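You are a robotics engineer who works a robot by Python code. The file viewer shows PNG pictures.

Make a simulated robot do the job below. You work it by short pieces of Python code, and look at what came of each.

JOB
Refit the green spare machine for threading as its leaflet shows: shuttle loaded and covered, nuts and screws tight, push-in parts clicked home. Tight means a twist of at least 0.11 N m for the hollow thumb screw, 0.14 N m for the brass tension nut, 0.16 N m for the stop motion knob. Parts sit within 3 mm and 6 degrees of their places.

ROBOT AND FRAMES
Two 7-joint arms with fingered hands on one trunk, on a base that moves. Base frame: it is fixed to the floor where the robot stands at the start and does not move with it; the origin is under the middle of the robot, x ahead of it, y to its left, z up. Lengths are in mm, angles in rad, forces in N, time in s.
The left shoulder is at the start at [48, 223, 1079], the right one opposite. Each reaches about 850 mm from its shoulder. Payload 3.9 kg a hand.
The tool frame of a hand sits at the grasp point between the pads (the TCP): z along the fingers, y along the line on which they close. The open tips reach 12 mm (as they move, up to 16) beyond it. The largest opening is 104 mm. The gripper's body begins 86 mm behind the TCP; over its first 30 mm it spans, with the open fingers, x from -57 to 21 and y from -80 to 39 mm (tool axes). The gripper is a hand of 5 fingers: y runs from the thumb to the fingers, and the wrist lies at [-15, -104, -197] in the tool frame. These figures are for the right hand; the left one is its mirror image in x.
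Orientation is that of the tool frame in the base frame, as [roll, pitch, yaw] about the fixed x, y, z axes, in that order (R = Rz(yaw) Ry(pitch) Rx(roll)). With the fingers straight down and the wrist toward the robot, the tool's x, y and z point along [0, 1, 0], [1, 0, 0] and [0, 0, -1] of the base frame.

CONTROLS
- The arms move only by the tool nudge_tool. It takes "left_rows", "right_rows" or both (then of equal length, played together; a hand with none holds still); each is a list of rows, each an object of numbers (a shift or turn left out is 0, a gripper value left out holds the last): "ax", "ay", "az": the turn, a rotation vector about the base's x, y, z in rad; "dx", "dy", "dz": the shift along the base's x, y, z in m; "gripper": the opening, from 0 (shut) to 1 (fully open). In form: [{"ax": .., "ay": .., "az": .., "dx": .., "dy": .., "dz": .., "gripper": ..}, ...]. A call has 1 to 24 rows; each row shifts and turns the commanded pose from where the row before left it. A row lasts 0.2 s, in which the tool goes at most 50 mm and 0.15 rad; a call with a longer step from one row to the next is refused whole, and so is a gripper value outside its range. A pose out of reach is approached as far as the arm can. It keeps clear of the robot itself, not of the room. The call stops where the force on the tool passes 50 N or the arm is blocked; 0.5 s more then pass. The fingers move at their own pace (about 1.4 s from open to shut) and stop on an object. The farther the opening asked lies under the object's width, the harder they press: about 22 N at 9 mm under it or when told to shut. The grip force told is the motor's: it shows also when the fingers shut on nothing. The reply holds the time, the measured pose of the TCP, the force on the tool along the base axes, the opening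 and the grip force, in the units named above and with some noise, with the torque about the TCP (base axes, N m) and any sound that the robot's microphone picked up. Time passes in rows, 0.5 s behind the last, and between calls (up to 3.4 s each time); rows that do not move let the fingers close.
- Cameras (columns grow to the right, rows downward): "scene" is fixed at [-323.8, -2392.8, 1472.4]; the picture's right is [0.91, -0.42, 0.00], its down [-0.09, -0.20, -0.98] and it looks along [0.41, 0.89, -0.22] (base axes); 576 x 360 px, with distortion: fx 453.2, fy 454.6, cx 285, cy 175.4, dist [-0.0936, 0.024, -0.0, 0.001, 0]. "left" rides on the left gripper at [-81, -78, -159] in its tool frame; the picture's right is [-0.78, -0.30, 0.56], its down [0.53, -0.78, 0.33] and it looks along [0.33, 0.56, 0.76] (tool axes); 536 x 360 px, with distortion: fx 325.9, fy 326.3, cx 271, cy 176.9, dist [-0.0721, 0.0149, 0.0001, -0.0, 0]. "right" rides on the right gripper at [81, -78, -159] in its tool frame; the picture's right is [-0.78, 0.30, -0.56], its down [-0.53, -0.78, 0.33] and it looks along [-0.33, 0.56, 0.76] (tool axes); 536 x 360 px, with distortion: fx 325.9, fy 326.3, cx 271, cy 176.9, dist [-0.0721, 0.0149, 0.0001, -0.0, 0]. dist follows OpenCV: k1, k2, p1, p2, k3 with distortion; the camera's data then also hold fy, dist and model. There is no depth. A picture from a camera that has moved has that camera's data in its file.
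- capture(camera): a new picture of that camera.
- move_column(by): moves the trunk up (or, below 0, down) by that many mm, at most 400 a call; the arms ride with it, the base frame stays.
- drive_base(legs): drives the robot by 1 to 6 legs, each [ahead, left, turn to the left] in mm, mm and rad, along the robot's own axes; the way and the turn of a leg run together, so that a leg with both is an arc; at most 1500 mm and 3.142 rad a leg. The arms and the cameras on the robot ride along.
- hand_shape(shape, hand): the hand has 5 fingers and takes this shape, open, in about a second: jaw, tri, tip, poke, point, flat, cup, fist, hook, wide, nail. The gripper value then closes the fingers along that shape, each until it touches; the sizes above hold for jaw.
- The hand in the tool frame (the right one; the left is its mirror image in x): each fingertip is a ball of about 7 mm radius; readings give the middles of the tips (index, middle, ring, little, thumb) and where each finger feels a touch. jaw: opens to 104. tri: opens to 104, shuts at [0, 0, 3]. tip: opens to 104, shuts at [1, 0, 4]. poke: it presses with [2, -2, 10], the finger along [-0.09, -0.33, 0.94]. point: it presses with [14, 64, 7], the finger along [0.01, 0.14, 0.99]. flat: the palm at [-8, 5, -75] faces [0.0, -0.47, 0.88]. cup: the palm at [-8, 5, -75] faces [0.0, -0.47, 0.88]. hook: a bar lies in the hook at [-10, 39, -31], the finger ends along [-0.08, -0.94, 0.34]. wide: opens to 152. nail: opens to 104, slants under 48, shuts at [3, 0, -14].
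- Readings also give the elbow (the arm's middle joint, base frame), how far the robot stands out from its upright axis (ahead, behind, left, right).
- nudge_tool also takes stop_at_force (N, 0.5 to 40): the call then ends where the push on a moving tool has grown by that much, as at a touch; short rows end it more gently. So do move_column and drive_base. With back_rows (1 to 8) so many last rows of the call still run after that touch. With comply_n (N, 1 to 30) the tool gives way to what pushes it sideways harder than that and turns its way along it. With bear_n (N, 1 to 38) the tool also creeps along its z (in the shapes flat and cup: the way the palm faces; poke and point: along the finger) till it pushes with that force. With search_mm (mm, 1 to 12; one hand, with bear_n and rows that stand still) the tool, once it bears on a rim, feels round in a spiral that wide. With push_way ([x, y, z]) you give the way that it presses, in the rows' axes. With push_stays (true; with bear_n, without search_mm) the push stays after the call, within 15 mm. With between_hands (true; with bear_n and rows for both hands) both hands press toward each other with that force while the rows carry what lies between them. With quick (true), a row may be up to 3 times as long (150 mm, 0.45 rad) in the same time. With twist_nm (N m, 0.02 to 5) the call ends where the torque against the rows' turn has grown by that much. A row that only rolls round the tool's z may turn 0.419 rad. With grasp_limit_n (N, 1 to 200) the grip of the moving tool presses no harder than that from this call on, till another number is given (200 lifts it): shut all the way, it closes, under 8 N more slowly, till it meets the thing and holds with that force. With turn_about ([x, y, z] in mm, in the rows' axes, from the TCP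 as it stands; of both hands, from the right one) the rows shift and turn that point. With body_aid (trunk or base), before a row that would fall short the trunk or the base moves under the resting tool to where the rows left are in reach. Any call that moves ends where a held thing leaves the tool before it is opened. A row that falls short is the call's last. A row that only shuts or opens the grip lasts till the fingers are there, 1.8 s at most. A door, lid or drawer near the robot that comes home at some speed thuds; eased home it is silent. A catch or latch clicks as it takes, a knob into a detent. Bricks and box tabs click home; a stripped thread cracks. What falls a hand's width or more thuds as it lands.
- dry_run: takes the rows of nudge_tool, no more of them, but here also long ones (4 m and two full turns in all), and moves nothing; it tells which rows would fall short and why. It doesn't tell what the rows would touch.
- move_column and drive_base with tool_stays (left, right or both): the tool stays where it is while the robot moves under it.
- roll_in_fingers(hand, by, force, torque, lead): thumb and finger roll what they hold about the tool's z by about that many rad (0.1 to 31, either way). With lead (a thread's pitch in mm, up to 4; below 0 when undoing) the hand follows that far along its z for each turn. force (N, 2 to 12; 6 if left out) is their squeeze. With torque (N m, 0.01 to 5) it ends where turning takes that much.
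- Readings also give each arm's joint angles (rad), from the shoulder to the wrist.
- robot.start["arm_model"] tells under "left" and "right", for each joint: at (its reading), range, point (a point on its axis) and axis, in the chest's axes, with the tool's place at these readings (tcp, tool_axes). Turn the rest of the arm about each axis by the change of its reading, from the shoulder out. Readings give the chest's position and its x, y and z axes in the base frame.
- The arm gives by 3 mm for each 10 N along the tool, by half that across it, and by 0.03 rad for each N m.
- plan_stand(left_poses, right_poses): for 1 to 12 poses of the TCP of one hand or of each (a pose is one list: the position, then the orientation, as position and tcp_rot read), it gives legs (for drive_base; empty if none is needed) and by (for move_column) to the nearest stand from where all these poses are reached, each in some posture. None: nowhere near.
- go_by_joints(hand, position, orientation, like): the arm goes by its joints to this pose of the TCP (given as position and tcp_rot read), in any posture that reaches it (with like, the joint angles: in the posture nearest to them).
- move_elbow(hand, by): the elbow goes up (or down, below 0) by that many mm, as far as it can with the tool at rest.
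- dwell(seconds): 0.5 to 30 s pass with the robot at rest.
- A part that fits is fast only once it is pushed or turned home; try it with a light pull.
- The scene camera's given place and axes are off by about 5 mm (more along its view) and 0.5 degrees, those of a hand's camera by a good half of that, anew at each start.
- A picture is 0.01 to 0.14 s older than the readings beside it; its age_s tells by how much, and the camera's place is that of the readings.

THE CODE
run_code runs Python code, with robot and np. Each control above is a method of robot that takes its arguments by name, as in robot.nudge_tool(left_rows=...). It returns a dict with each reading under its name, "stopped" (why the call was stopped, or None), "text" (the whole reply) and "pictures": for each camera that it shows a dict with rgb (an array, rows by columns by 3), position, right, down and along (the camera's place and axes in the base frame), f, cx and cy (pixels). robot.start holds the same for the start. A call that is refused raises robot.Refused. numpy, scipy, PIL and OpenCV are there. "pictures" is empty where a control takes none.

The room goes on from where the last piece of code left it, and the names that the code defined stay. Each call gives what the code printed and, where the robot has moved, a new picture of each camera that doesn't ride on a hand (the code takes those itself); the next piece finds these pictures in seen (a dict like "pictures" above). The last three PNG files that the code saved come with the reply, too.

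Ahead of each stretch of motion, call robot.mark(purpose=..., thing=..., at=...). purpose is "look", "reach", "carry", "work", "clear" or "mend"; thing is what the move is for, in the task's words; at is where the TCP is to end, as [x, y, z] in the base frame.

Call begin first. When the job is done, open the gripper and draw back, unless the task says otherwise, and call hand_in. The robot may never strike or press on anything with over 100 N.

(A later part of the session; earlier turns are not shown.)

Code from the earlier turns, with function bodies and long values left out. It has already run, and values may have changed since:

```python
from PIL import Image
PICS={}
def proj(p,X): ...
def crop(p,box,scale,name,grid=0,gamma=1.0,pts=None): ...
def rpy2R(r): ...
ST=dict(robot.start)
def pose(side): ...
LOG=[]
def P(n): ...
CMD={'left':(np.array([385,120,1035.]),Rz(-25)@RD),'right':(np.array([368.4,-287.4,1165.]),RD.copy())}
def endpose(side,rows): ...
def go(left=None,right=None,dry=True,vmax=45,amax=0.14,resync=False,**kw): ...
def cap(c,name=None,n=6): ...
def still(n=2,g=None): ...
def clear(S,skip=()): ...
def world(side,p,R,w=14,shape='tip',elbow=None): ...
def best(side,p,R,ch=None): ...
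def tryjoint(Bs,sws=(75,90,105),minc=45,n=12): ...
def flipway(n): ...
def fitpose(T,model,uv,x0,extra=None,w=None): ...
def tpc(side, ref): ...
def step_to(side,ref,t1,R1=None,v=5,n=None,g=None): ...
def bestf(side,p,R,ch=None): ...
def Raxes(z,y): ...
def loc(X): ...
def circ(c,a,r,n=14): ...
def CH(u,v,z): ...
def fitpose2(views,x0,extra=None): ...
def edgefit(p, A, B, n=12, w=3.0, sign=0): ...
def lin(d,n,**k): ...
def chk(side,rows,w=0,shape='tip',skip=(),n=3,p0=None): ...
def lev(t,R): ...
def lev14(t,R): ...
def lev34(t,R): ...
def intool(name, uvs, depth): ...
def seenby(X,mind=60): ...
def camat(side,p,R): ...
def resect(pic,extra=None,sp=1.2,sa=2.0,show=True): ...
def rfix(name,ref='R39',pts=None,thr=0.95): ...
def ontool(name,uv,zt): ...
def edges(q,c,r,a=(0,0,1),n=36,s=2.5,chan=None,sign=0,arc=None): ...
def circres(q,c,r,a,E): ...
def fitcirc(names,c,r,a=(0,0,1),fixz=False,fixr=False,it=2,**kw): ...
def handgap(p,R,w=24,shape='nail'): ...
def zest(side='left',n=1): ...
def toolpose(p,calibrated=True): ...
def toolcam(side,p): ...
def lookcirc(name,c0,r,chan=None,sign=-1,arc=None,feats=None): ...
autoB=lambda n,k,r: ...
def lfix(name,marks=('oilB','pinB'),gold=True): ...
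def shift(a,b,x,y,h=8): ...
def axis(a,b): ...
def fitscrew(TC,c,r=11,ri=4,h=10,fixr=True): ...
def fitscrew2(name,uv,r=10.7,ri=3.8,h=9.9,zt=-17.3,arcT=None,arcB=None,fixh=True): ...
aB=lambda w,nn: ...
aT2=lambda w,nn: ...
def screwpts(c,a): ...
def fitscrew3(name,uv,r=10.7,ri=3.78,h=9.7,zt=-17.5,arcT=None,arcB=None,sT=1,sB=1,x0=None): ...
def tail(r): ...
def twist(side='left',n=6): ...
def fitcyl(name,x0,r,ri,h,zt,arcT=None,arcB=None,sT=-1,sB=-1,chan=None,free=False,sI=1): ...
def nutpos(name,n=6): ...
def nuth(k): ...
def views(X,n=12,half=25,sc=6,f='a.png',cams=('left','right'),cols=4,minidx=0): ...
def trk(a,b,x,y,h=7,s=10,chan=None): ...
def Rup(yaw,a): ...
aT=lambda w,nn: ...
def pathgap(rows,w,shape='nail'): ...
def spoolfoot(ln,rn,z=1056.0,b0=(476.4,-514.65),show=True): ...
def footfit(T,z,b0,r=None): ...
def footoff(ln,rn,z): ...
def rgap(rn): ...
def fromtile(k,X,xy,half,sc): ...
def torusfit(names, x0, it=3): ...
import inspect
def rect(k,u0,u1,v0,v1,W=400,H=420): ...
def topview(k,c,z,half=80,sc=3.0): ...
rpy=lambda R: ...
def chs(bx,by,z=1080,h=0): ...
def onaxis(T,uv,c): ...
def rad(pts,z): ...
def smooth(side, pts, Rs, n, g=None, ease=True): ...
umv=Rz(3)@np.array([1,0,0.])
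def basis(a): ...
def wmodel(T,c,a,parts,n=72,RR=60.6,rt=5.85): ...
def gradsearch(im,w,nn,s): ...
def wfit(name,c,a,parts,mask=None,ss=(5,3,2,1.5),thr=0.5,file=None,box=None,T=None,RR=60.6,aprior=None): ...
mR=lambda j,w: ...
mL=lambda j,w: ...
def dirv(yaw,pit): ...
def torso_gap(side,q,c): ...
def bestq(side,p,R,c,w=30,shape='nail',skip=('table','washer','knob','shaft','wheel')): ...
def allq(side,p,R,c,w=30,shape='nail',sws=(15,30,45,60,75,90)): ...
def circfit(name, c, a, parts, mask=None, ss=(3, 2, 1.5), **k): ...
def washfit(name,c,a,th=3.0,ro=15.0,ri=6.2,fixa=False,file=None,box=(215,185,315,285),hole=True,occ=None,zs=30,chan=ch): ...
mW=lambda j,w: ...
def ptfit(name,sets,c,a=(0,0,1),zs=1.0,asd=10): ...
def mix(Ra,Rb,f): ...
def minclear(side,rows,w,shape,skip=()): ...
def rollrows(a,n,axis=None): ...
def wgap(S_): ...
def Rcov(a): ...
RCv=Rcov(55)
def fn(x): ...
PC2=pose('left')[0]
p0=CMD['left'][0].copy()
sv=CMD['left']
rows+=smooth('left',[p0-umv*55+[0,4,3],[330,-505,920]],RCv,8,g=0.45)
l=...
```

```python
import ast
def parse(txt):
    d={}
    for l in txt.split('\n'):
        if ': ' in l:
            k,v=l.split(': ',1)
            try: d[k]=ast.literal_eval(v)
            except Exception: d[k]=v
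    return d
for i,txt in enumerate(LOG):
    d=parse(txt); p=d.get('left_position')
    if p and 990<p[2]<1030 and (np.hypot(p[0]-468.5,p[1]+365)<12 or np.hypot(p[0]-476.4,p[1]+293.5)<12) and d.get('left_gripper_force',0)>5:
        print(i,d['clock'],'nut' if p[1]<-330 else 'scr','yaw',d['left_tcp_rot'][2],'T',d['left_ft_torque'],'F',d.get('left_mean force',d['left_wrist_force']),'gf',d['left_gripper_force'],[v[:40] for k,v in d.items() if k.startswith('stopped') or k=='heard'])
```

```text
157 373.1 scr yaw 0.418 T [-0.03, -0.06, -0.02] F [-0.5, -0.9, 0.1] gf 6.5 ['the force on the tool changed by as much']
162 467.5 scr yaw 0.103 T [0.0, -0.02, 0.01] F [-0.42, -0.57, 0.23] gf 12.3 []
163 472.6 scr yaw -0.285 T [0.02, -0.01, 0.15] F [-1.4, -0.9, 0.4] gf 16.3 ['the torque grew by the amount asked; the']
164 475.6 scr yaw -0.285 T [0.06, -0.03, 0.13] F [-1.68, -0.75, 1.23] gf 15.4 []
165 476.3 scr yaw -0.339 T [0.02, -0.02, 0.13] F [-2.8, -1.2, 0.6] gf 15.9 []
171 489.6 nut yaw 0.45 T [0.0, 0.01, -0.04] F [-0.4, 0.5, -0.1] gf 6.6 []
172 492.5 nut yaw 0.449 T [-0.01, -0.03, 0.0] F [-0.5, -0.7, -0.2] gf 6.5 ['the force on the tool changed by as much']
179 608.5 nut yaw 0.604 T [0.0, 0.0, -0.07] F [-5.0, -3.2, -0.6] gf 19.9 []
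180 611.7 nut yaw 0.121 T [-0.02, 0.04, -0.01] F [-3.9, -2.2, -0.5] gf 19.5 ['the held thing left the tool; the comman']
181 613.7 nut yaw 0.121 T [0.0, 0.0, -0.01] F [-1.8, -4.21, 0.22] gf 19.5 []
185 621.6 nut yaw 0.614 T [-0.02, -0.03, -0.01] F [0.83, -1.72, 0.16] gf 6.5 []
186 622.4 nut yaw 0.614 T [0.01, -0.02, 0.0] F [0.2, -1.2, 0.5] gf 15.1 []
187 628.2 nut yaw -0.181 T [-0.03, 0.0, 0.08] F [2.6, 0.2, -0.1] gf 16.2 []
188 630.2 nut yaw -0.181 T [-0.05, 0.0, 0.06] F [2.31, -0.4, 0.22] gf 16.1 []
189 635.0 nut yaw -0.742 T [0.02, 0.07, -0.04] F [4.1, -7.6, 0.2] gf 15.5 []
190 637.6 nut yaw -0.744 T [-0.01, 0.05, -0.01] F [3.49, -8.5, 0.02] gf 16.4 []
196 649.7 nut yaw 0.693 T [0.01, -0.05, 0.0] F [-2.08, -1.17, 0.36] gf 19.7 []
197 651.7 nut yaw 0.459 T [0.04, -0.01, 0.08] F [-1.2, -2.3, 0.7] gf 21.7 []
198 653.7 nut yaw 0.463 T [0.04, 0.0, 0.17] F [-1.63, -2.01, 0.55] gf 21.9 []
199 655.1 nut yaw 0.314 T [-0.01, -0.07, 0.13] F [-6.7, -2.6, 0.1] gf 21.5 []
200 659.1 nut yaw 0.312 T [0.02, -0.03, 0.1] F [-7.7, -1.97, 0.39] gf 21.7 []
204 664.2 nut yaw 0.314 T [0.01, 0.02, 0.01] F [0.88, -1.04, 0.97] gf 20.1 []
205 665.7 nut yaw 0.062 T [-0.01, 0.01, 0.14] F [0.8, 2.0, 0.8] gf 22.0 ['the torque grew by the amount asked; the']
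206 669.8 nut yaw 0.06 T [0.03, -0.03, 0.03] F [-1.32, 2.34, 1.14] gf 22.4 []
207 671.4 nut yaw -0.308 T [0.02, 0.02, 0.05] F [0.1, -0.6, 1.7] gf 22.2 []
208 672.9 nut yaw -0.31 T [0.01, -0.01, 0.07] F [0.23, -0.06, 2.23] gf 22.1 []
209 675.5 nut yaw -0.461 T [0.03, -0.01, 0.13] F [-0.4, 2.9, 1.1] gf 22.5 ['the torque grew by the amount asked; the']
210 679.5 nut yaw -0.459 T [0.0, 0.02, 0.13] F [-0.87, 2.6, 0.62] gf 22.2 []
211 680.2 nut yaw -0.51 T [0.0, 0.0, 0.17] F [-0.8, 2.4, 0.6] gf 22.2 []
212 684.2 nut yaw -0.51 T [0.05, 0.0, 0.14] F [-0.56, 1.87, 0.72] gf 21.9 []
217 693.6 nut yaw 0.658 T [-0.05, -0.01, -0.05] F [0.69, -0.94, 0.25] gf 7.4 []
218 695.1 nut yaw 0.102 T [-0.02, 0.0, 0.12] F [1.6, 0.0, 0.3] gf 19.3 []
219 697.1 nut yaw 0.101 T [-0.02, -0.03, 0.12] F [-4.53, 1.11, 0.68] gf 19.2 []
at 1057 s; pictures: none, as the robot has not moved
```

```python
import linecache,re
ks=sorted([k for k in linecache.cache if re.fullmatch(r'code\d+',k)],key=lambda k:int(k[4:]))
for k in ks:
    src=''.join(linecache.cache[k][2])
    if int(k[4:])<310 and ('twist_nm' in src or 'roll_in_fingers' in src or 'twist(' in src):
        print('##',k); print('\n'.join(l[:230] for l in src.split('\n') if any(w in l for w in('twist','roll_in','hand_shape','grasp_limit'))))
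Z=[parse(x) for x in LOG]; free=[d['left_ft_torque'][2] for d in Z if d.get('left_ft_torque') and 380<d['clock']<790 and d['left_gripper_force']<1]
print('zero of left Tz',np.mean(free).round(4),'+-',(np.std(free)/np.sqrt(len(free))).round(4),len(free))
```

```text
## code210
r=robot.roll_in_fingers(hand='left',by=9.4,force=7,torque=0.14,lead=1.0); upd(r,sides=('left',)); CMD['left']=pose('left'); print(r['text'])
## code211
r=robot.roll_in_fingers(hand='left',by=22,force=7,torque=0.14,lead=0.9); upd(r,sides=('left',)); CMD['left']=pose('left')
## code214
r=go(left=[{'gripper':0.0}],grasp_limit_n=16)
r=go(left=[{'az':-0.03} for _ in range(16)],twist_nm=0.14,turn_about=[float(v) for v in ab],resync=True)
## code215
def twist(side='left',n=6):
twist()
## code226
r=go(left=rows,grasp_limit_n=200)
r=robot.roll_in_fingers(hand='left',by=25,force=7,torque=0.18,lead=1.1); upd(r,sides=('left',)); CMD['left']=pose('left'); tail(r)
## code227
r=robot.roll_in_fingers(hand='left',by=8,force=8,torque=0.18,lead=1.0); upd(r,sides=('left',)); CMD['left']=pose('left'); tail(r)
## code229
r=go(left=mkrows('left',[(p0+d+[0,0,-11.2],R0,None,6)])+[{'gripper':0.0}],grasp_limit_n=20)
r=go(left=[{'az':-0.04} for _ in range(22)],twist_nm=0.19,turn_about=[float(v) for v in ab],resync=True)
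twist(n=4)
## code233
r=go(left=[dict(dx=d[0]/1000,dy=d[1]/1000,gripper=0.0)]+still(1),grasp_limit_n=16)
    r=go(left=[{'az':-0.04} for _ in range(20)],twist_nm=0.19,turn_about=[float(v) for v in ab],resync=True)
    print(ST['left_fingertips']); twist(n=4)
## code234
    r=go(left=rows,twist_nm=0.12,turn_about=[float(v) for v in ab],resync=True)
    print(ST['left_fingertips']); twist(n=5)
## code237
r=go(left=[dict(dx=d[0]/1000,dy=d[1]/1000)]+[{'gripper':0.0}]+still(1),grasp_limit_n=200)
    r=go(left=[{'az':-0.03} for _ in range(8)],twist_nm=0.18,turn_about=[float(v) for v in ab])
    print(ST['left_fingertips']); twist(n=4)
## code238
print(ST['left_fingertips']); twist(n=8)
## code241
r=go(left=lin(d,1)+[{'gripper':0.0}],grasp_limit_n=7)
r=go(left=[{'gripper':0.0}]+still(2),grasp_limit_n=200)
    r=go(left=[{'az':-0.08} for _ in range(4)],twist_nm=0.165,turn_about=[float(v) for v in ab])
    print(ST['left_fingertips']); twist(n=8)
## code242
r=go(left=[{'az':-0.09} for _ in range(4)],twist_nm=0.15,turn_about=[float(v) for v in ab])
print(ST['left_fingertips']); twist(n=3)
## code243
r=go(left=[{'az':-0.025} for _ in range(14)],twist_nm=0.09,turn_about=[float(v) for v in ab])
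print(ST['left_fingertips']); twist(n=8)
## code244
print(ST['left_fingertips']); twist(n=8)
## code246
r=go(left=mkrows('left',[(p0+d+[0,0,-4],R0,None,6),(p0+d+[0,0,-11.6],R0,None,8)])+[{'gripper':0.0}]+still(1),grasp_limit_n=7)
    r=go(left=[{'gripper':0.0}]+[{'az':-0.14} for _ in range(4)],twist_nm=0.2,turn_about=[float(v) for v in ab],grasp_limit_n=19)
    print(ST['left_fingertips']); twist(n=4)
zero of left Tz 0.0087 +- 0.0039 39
at 1057 s; pictures: none, as the robot has not moved
```

```python
def tz(d): return float(np.array(d['left_ft_torque'])@(-rpy2R(d['left_tcp_rot'])[:,2]))
for a,b in[(0,200),(200,380),(380,600),(600,790),(790,1030),(0,1100)]:
    v=[tz(d) for d in Z if d.get('left_ft_torque') and a<d['clock']<=b and (d['left_gripper_force']<1 and 'left_touch' not in d or (d['left_gripper_force']<8 and d['left_position'][2]>800 and np.linalg.norm(d['left_wrist_force'])<1.5))]
    print(a,b,len(v),np.mean(v).round(4),'+-',(np.std(v)/np.sqrt(len(v))).round(4),'sd',np.std(v).round(3))
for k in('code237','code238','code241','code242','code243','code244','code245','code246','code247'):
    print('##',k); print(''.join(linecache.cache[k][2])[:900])
for i in range(196,221): d=Z[i]; print(i,d['clock'],d['left_position'],d['left_tcp_rot'][2],d['left_grip_width'],d['left_fingertips'][0],d['left_fingertips'][4],d.get('left_touch'))
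```

```text
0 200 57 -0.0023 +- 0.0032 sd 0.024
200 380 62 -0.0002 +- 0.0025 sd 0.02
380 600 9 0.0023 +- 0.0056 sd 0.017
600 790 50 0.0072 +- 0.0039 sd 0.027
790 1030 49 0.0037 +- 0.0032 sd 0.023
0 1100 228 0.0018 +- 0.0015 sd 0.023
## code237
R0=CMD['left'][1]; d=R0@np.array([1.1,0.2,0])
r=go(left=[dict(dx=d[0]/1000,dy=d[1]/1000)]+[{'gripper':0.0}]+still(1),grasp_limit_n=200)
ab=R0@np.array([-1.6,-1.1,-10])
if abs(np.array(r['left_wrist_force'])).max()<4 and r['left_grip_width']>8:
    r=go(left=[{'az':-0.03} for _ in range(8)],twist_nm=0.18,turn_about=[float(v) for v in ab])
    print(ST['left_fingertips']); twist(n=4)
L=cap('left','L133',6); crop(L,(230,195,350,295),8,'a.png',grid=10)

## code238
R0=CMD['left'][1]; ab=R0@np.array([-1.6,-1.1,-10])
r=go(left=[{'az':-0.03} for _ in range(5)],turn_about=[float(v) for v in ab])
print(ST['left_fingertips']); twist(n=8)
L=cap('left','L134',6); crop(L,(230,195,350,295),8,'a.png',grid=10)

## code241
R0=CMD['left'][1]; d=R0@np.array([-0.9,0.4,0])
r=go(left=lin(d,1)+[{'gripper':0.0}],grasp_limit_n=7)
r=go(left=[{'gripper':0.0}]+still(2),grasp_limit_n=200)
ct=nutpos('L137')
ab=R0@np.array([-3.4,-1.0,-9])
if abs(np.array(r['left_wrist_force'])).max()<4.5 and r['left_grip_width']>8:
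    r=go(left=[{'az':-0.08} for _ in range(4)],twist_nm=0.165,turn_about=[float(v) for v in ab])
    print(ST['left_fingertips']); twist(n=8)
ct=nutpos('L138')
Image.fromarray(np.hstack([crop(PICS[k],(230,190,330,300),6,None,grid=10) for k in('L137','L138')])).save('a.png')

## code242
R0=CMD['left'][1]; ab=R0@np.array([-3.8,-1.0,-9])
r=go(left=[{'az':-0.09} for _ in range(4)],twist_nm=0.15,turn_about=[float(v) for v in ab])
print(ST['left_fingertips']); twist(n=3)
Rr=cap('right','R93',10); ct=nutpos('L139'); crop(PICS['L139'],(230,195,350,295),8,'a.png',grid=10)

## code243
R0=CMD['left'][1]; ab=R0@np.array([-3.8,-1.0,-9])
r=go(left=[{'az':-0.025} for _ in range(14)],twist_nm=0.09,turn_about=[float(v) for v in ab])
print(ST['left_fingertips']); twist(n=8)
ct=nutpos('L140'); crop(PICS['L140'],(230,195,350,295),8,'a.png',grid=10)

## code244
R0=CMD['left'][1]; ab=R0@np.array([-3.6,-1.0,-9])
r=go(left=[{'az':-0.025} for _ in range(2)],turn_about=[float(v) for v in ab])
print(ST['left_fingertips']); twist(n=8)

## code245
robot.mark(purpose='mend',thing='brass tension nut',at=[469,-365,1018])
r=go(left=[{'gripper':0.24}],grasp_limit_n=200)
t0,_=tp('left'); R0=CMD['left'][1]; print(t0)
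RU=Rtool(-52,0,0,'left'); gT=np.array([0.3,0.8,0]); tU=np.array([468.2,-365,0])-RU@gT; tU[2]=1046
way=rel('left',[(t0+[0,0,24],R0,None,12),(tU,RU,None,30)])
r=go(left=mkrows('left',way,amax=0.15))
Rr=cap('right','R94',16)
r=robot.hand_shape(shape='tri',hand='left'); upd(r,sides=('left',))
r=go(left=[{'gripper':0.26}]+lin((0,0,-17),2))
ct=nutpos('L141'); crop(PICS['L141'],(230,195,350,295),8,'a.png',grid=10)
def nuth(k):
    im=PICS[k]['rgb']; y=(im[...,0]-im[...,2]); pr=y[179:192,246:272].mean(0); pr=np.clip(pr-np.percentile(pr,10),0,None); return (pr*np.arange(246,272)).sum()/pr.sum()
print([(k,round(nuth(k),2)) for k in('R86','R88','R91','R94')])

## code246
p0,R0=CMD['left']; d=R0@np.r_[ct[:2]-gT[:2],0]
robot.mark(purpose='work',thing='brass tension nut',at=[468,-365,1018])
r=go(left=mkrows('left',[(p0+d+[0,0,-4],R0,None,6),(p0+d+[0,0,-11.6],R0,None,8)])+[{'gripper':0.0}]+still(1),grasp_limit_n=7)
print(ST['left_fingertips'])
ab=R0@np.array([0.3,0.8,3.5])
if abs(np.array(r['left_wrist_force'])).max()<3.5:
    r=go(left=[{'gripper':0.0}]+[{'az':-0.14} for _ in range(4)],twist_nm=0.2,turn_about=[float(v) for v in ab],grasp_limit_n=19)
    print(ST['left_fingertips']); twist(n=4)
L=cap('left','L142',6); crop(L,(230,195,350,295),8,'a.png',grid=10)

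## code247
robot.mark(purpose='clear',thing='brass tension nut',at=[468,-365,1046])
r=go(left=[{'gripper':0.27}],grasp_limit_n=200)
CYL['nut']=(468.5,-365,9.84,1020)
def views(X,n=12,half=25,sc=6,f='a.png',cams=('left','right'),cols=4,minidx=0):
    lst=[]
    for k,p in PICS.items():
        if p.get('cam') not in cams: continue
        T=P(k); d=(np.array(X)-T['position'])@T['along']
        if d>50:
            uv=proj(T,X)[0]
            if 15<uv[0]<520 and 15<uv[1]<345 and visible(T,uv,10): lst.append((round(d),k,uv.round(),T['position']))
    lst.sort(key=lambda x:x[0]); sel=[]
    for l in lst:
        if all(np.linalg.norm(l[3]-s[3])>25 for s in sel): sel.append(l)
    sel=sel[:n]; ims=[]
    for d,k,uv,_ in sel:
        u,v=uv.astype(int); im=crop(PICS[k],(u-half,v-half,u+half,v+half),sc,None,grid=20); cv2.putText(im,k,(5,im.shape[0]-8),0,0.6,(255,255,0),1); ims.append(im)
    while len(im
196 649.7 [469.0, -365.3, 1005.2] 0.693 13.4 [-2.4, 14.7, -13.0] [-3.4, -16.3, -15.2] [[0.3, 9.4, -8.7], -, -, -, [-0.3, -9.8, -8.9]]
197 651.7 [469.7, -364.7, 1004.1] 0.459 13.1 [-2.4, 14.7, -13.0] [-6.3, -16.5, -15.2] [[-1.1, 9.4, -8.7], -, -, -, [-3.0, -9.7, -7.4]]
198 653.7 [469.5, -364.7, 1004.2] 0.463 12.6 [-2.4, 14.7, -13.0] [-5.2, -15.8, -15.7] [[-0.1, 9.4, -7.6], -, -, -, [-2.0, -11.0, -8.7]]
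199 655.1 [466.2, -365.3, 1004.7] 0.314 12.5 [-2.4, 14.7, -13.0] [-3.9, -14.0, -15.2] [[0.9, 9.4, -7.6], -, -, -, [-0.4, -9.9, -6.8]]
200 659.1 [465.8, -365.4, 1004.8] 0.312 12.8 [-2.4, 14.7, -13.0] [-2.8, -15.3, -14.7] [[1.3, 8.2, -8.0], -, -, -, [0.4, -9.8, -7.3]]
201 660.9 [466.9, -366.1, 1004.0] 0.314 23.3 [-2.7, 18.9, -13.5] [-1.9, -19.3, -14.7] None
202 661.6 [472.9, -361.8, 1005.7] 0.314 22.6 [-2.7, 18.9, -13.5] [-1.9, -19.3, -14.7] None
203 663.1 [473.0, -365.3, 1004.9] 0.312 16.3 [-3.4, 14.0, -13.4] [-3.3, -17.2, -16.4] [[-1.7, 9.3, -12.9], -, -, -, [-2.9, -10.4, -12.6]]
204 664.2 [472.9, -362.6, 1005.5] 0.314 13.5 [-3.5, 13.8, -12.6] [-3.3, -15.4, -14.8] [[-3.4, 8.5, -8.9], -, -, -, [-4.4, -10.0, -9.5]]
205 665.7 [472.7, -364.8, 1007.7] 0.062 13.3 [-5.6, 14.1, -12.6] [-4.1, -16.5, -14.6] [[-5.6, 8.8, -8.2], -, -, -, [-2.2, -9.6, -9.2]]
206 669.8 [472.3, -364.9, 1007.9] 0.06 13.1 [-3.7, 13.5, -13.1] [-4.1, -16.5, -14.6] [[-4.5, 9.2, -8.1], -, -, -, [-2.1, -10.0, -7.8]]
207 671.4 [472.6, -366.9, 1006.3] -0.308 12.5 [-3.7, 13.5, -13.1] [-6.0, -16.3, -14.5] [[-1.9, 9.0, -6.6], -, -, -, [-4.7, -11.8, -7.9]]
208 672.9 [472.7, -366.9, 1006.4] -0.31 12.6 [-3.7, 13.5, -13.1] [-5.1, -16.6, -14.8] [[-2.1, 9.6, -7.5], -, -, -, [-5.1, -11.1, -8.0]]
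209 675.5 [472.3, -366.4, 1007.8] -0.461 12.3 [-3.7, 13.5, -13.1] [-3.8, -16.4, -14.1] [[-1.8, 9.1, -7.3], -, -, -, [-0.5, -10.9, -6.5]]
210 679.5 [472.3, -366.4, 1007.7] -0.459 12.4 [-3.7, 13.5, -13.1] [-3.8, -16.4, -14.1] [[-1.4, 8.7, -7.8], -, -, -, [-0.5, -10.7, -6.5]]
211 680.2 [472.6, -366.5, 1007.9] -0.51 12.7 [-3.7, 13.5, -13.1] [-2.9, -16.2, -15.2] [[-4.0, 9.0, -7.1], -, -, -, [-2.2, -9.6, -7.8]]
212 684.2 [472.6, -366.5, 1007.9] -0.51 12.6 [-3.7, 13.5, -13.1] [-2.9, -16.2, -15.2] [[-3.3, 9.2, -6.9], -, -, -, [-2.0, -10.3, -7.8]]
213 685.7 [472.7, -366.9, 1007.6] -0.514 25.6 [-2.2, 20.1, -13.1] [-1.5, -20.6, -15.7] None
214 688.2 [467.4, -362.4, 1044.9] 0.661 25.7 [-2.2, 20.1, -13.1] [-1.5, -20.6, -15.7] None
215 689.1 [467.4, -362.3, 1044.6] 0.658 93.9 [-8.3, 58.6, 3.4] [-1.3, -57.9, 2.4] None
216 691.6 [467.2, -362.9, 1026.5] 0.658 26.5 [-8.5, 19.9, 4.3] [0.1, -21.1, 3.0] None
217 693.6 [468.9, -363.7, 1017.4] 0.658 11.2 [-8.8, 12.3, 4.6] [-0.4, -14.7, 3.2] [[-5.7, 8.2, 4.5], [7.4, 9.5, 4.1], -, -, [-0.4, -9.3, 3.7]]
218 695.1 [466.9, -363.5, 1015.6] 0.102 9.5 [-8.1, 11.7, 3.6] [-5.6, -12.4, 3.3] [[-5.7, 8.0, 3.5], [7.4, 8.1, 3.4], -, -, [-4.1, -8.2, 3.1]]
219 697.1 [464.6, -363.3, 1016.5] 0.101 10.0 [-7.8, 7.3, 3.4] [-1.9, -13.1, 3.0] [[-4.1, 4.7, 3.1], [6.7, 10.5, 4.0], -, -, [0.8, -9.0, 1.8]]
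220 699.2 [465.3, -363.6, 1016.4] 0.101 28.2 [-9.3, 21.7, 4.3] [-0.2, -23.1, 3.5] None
at 1057 s; pictures: none, as the robot has not moved
```

```python
for i in list(range(159,167))+list(range(174,196)):
    d=Z[i]; tch=d.get('left_touch'); print(i,d['clock'],d['left_position'],'yaw',d['left_tcp_rot'][2],'Tz',d['left_ft_torque'][2],'w',d['left_grip_width'],'gf',d['left_gripper_force'],d['left_fingertips'][0],d['left_fingertips'][4],tch, d.get('fingers rolled',''),[v[:70] for k,v in d.items() if k.startswith('stopped')])
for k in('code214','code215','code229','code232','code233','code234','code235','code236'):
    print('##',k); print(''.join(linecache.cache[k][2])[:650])
ims=[crop(PICS[k],(230,190,330,300),4,None,grid=20) for k in('L133','L134','L137','L138','L139','L140')]
Image.fromarray(np.vstack([np.hstack(ims[:3]),np.hstack(ims[3:])])).save('a.png')
print([k for k in PICS if k[0]=='R' and 80<int(k[1:])<96]); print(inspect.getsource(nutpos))
```

```text
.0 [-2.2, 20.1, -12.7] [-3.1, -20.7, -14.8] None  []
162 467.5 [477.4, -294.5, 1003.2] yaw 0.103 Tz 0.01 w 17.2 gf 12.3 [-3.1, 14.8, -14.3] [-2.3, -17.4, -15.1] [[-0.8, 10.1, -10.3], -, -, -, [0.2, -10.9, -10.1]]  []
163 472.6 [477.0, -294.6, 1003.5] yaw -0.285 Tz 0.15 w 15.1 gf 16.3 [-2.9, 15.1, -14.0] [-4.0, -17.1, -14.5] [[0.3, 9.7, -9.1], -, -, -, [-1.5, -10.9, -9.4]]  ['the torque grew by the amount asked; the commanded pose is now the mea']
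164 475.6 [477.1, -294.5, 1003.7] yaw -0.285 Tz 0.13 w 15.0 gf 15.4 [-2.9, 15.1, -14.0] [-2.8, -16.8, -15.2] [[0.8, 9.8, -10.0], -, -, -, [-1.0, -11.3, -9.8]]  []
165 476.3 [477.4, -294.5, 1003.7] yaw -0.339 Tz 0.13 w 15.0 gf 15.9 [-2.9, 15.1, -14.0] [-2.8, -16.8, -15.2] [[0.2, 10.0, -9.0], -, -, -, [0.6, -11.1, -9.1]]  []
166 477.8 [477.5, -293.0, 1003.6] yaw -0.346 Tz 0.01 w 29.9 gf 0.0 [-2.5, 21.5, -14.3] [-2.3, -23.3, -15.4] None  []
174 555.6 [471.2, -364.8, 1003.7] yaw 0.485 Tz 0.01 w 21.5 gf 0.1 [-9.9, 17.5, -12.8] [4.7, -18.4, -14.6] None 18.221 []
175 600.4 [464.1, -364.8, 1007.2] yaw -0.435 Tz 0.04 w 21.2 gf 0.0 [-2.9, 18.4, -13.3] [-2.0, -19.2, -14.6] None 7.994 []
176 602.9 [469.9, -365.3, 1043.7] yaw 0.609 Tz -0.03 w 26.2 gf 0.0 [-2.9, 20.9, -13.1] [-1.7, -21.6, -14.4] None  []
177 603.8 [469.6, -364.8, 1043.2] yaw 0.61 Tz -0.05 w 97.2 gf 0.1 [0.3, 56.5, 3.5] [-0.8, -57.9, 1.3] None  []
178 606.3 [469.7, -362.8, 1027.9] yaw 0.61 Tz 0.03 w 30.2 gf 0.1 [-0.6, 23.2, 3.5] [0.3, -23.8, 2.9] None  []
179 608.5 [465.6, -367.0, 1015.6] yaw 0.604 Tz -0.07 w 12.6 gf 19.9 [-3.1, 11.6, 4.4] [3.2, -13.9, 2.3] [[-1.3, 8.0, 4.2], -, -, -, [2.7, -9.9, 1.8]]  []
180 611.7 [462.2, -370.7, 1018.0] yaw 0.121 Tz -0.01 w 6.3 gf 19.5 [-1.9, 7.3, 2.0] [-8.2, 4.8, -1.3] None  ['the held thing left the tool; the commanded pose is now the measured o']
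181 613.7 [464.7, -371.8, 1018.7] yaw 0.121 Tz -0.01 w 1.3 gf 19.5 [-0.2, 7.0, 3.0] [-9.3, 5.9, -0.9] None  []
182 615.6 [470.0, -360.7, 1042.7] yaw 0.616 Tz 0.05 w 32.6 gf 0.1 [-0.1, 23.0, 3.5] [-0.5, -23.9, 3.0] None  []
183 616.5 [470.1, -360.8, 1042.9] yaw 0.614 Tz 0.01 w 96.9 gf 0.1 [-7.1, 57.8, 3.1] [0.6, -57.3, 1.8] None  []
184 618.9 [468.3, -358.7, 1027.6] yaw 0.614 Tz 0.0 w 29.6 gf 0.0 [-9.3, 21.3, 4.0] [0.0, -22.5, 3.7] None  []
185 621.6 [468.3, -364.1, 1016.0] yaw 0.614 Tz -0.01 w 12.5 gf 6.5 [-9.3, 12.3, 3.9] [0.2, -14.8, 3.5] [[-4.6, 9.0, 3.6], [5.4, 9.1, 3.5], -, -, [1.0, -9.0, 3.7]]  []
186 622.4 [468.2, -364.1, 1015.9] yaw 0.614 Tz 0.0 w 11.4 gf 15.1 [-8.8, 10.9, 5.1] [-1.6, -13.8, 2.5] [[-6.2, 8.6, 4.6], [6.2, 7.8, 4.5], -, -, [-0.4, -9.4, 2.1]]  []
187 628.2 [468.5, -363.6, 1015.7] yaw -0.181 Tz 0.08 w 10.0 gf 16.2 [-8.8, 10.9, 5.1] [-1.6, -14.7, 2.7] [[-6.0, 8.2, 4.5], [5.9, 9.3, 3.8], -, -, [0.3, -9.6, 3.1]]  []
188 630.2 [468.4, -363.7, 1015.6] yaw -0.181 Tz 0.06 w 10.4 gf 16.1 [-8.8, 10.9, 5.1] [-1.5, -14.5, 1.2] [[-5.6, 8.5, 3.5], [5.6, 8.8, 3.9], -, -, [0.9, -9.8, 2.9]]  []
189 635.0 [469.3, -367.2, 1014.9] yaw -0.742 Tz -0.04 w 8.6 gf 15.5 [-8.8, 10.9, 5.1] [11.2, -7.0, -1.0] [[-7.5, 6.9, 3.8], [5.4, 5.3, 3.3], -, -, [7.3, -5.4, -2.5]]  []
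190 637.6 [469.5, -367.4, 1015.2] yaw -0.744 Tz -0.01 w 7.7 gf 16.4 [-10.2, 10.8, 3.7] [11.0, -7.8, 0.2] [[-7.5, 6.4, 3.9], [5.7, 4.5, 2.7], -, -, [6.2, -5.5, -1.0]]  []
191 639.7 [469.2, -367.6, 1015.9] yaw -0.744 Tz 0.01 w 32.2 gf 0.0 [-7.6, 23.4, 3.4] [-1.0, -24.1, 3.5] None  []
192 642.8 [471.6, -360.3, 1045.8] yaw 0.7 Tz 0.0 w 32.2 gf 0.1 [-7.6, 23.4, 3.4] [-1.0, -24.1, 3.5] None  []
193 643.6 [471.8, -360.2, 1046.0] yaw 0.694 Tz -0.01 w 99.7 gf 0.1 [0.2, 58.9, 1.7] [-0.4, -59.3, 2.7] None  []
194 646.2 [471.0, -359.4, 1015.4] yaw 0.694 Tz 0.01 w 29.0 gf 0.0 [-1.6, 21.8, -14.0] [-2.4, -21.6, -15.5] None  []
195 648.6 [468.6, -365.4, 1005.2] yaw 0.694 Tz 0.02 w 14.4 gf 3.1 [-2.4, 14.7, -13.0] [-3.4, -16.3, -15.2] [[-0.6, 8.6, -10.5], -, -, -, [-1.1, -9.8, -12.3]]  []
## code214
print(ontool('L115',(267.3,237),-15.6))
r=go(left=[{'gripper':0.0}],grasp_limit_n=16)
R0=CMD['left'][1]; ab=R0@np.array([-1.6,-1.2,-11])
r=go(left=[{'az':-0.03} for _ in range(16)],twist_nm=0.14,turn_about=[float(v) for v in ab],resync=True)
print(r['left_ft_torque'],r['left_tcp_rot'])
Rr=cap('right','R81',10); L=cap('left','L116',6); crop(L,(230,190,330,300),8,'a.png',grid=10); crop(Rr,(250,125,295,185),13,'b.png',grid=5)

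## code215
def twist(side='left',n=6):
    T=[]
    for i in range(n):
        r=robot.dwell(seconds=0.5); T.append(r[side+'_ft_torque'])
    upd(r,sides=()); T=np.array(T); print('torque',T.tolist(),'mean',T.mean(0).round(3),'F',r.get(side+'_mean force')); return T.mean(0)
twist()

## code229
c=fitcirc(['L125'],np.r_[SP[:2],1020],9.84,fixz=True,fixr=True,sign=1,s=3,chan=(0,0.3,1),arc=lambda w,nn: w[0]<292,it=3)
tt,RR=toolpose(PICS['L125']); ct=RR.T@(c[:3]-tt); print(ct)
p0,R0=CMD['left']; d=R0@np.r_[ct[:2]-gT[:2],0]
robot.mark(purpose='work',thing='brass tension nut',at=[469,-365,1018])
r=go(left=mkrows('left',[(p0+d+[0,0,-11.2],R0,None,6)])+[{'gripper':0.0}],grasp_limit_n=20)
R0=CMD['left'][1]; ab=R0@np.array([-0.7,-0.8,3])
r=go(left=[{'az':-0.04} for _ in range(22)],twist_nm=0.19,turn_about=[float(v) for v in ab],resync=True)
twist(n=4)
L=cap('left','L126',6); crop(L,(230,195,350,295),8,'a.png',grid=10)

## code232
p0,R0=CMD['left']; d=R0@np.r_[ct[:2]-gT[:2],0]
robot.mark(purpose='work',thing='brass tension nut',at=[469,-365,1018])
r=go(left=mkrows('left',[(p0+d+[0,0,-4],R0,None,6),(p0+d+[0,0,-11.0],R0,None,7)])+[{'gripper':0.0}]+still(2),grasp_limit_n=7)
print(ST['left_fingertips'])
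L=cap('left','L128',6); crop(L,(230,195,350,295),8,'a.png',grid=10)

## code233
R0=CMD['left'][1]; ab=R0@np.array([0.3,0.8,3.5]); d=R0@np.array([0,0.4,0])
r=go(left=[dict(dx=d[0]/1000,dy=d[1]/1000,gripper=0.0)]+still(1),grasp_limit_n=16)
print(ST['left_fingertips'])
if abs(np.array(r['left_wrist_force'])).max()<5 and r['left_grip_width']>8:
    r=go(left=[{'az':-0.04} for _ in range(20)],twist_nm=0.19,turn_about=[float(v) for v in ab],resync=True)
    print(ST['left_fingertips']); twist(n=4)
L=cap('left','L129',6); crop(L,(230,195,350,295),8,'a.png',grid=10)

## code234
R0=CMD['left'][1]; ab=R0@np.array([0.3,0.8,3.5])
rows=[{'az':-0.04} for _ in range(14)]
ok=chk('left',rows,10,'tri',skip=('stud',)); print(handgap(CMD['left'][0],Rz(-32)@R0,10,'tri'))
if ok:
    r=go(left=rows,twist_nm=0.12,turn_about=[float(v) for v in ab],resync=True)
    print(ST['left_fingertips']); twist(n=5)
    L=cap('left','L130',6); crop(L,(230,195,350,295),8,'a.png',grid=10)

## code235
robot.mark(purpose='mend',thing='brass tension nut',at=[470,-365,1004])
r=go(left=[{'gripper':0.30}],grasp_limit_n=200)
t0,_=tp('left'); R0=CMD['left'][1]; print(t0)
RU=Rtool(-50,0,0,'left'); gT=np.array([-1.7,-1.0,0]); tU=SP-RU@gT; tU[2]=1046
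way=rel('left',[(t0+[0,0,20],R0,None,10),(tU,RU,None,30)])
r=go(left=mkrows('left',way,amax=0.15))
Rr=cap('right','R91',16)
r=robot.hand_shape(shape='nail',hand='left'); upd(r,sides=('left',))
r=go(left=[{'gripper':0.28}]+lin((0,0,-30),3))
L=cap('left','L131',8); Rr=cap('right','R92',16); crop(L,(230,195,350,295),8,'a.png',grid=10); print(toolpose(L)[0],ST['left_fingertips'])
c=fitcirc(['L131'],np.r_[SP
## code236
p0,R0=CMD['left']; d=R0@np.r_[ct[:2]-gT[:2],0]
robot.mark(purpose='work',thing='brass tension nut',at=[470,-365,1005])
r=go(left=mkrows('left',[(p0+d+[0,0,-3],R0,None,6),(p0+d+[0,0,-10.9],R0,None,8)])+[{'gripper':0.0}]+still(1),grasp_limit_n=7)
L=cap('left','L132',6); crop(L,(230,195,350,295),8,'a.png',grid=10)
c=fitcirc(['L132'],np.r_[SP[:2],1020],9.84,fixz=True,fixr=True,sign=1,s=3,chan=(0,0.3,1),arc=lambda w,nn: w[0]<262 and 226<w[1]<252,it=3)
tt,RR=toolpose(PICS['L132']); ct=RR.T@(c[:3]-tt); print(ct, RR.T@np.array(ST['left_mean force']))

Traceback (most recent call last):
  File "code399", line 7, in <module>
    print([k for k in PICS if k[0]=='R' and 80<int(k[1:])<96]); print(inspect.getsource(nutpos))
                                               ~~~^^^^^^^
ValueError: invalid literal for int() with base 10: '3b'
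at 1057 s; pictures: a.png
```

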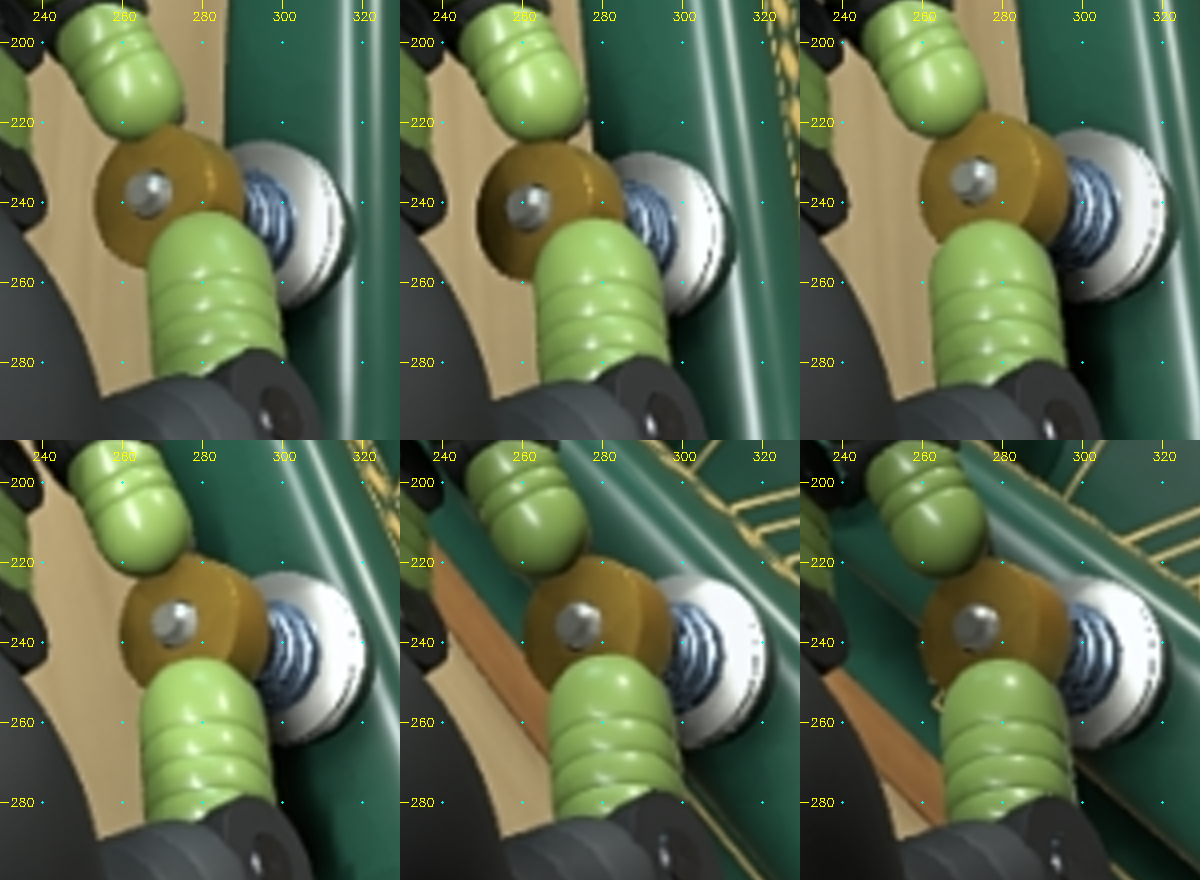

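```python
r_=cap('right','R168',10); T=P('R161')
pts=proj(T,[(453.6,-294.5,1025.5),(476.4,-293.5,1019.5),(468.5,-365,1020),(472.05,-434.7,1005),(476.4,-514.6,1056.5)])
crop(PICS['R161'],(130,80,290,300),4.5,'a.png',gamma=0.7,pts=pts)
crop(PICS['L193'],(420,170,536,300),7,'b.png',gamma=0.8)
A=crop(PICS['S6'],(300,215,576,360),3,None); B=crop(PICS['S8'],(300,215,576,360),3,None)
Image.fromarray(np.vstack([A,B])).save('c.png')
for s in('left','right'):
    d=clear(world(s,*pose(s),48,'nail',ST[s+'_elbow'])); print(s,ST[s+'_grip_width'],sorted((round(v),k) for k,v in d.items())[:3])
```

```text
left 46.8 [(86, 'table'), (91, 'wood'), (94, 'bed')]
right 50.3 [(136, 'table'), (246, 'wheel'), (263, 'shaft')]
at 1057 s; pictures: a.png, b.png, c.png
```

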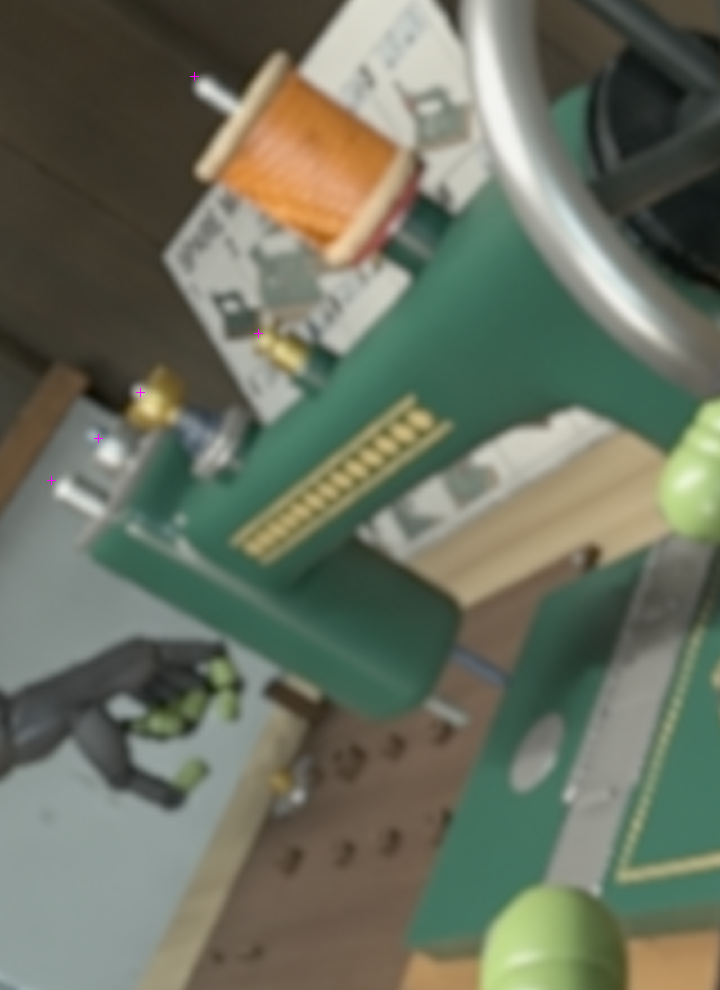

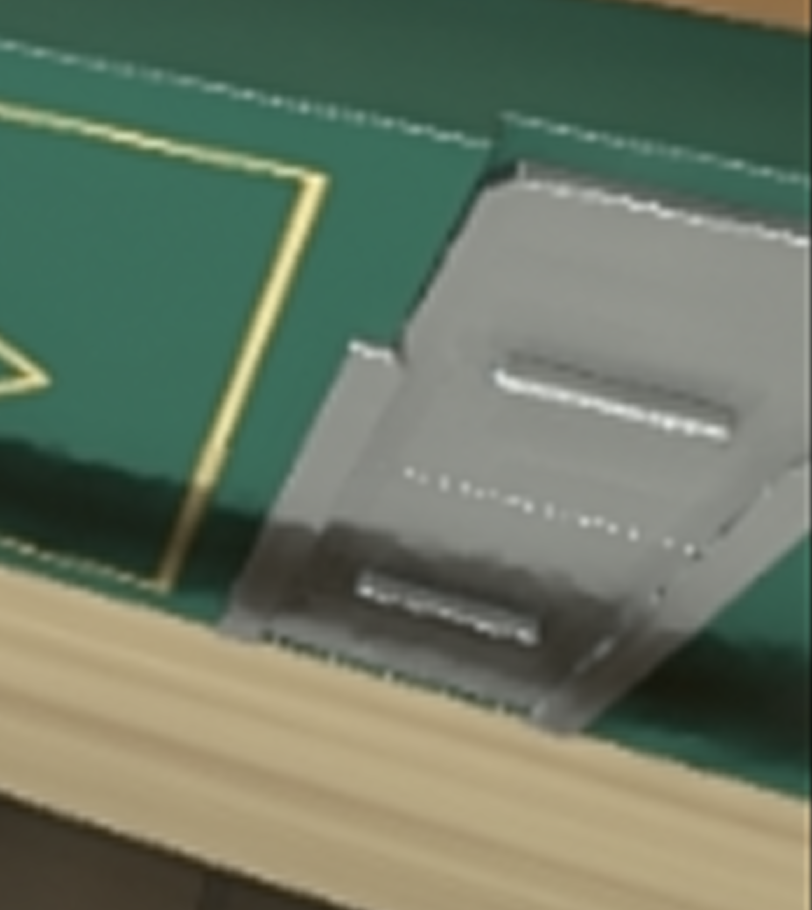

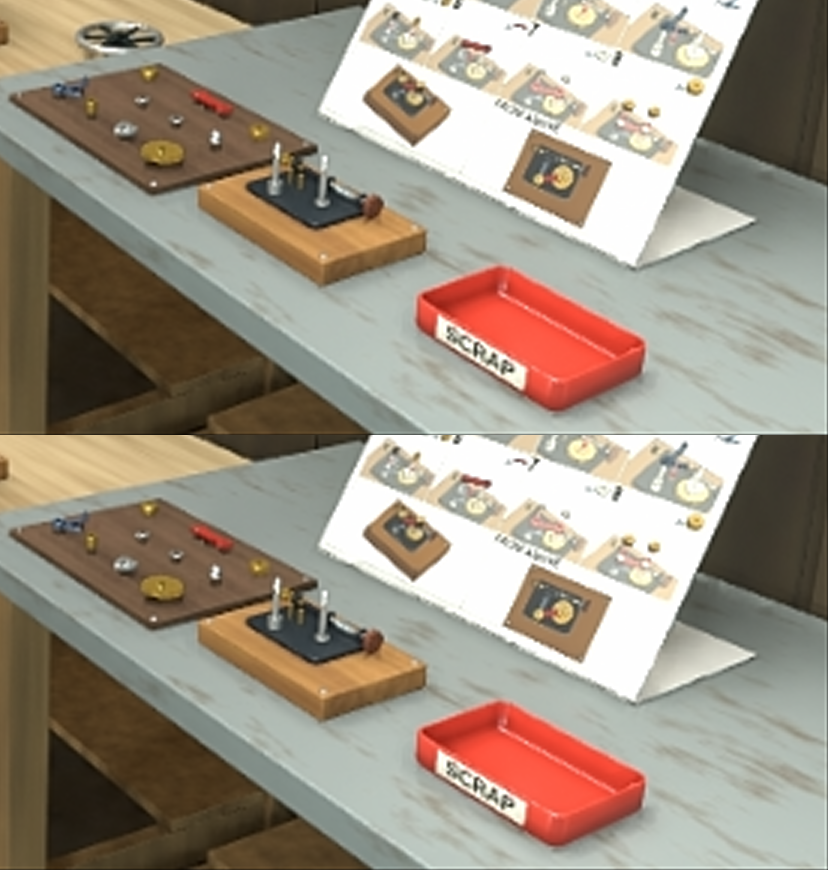

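Request:
hand_in()

```text
Handed in.
```

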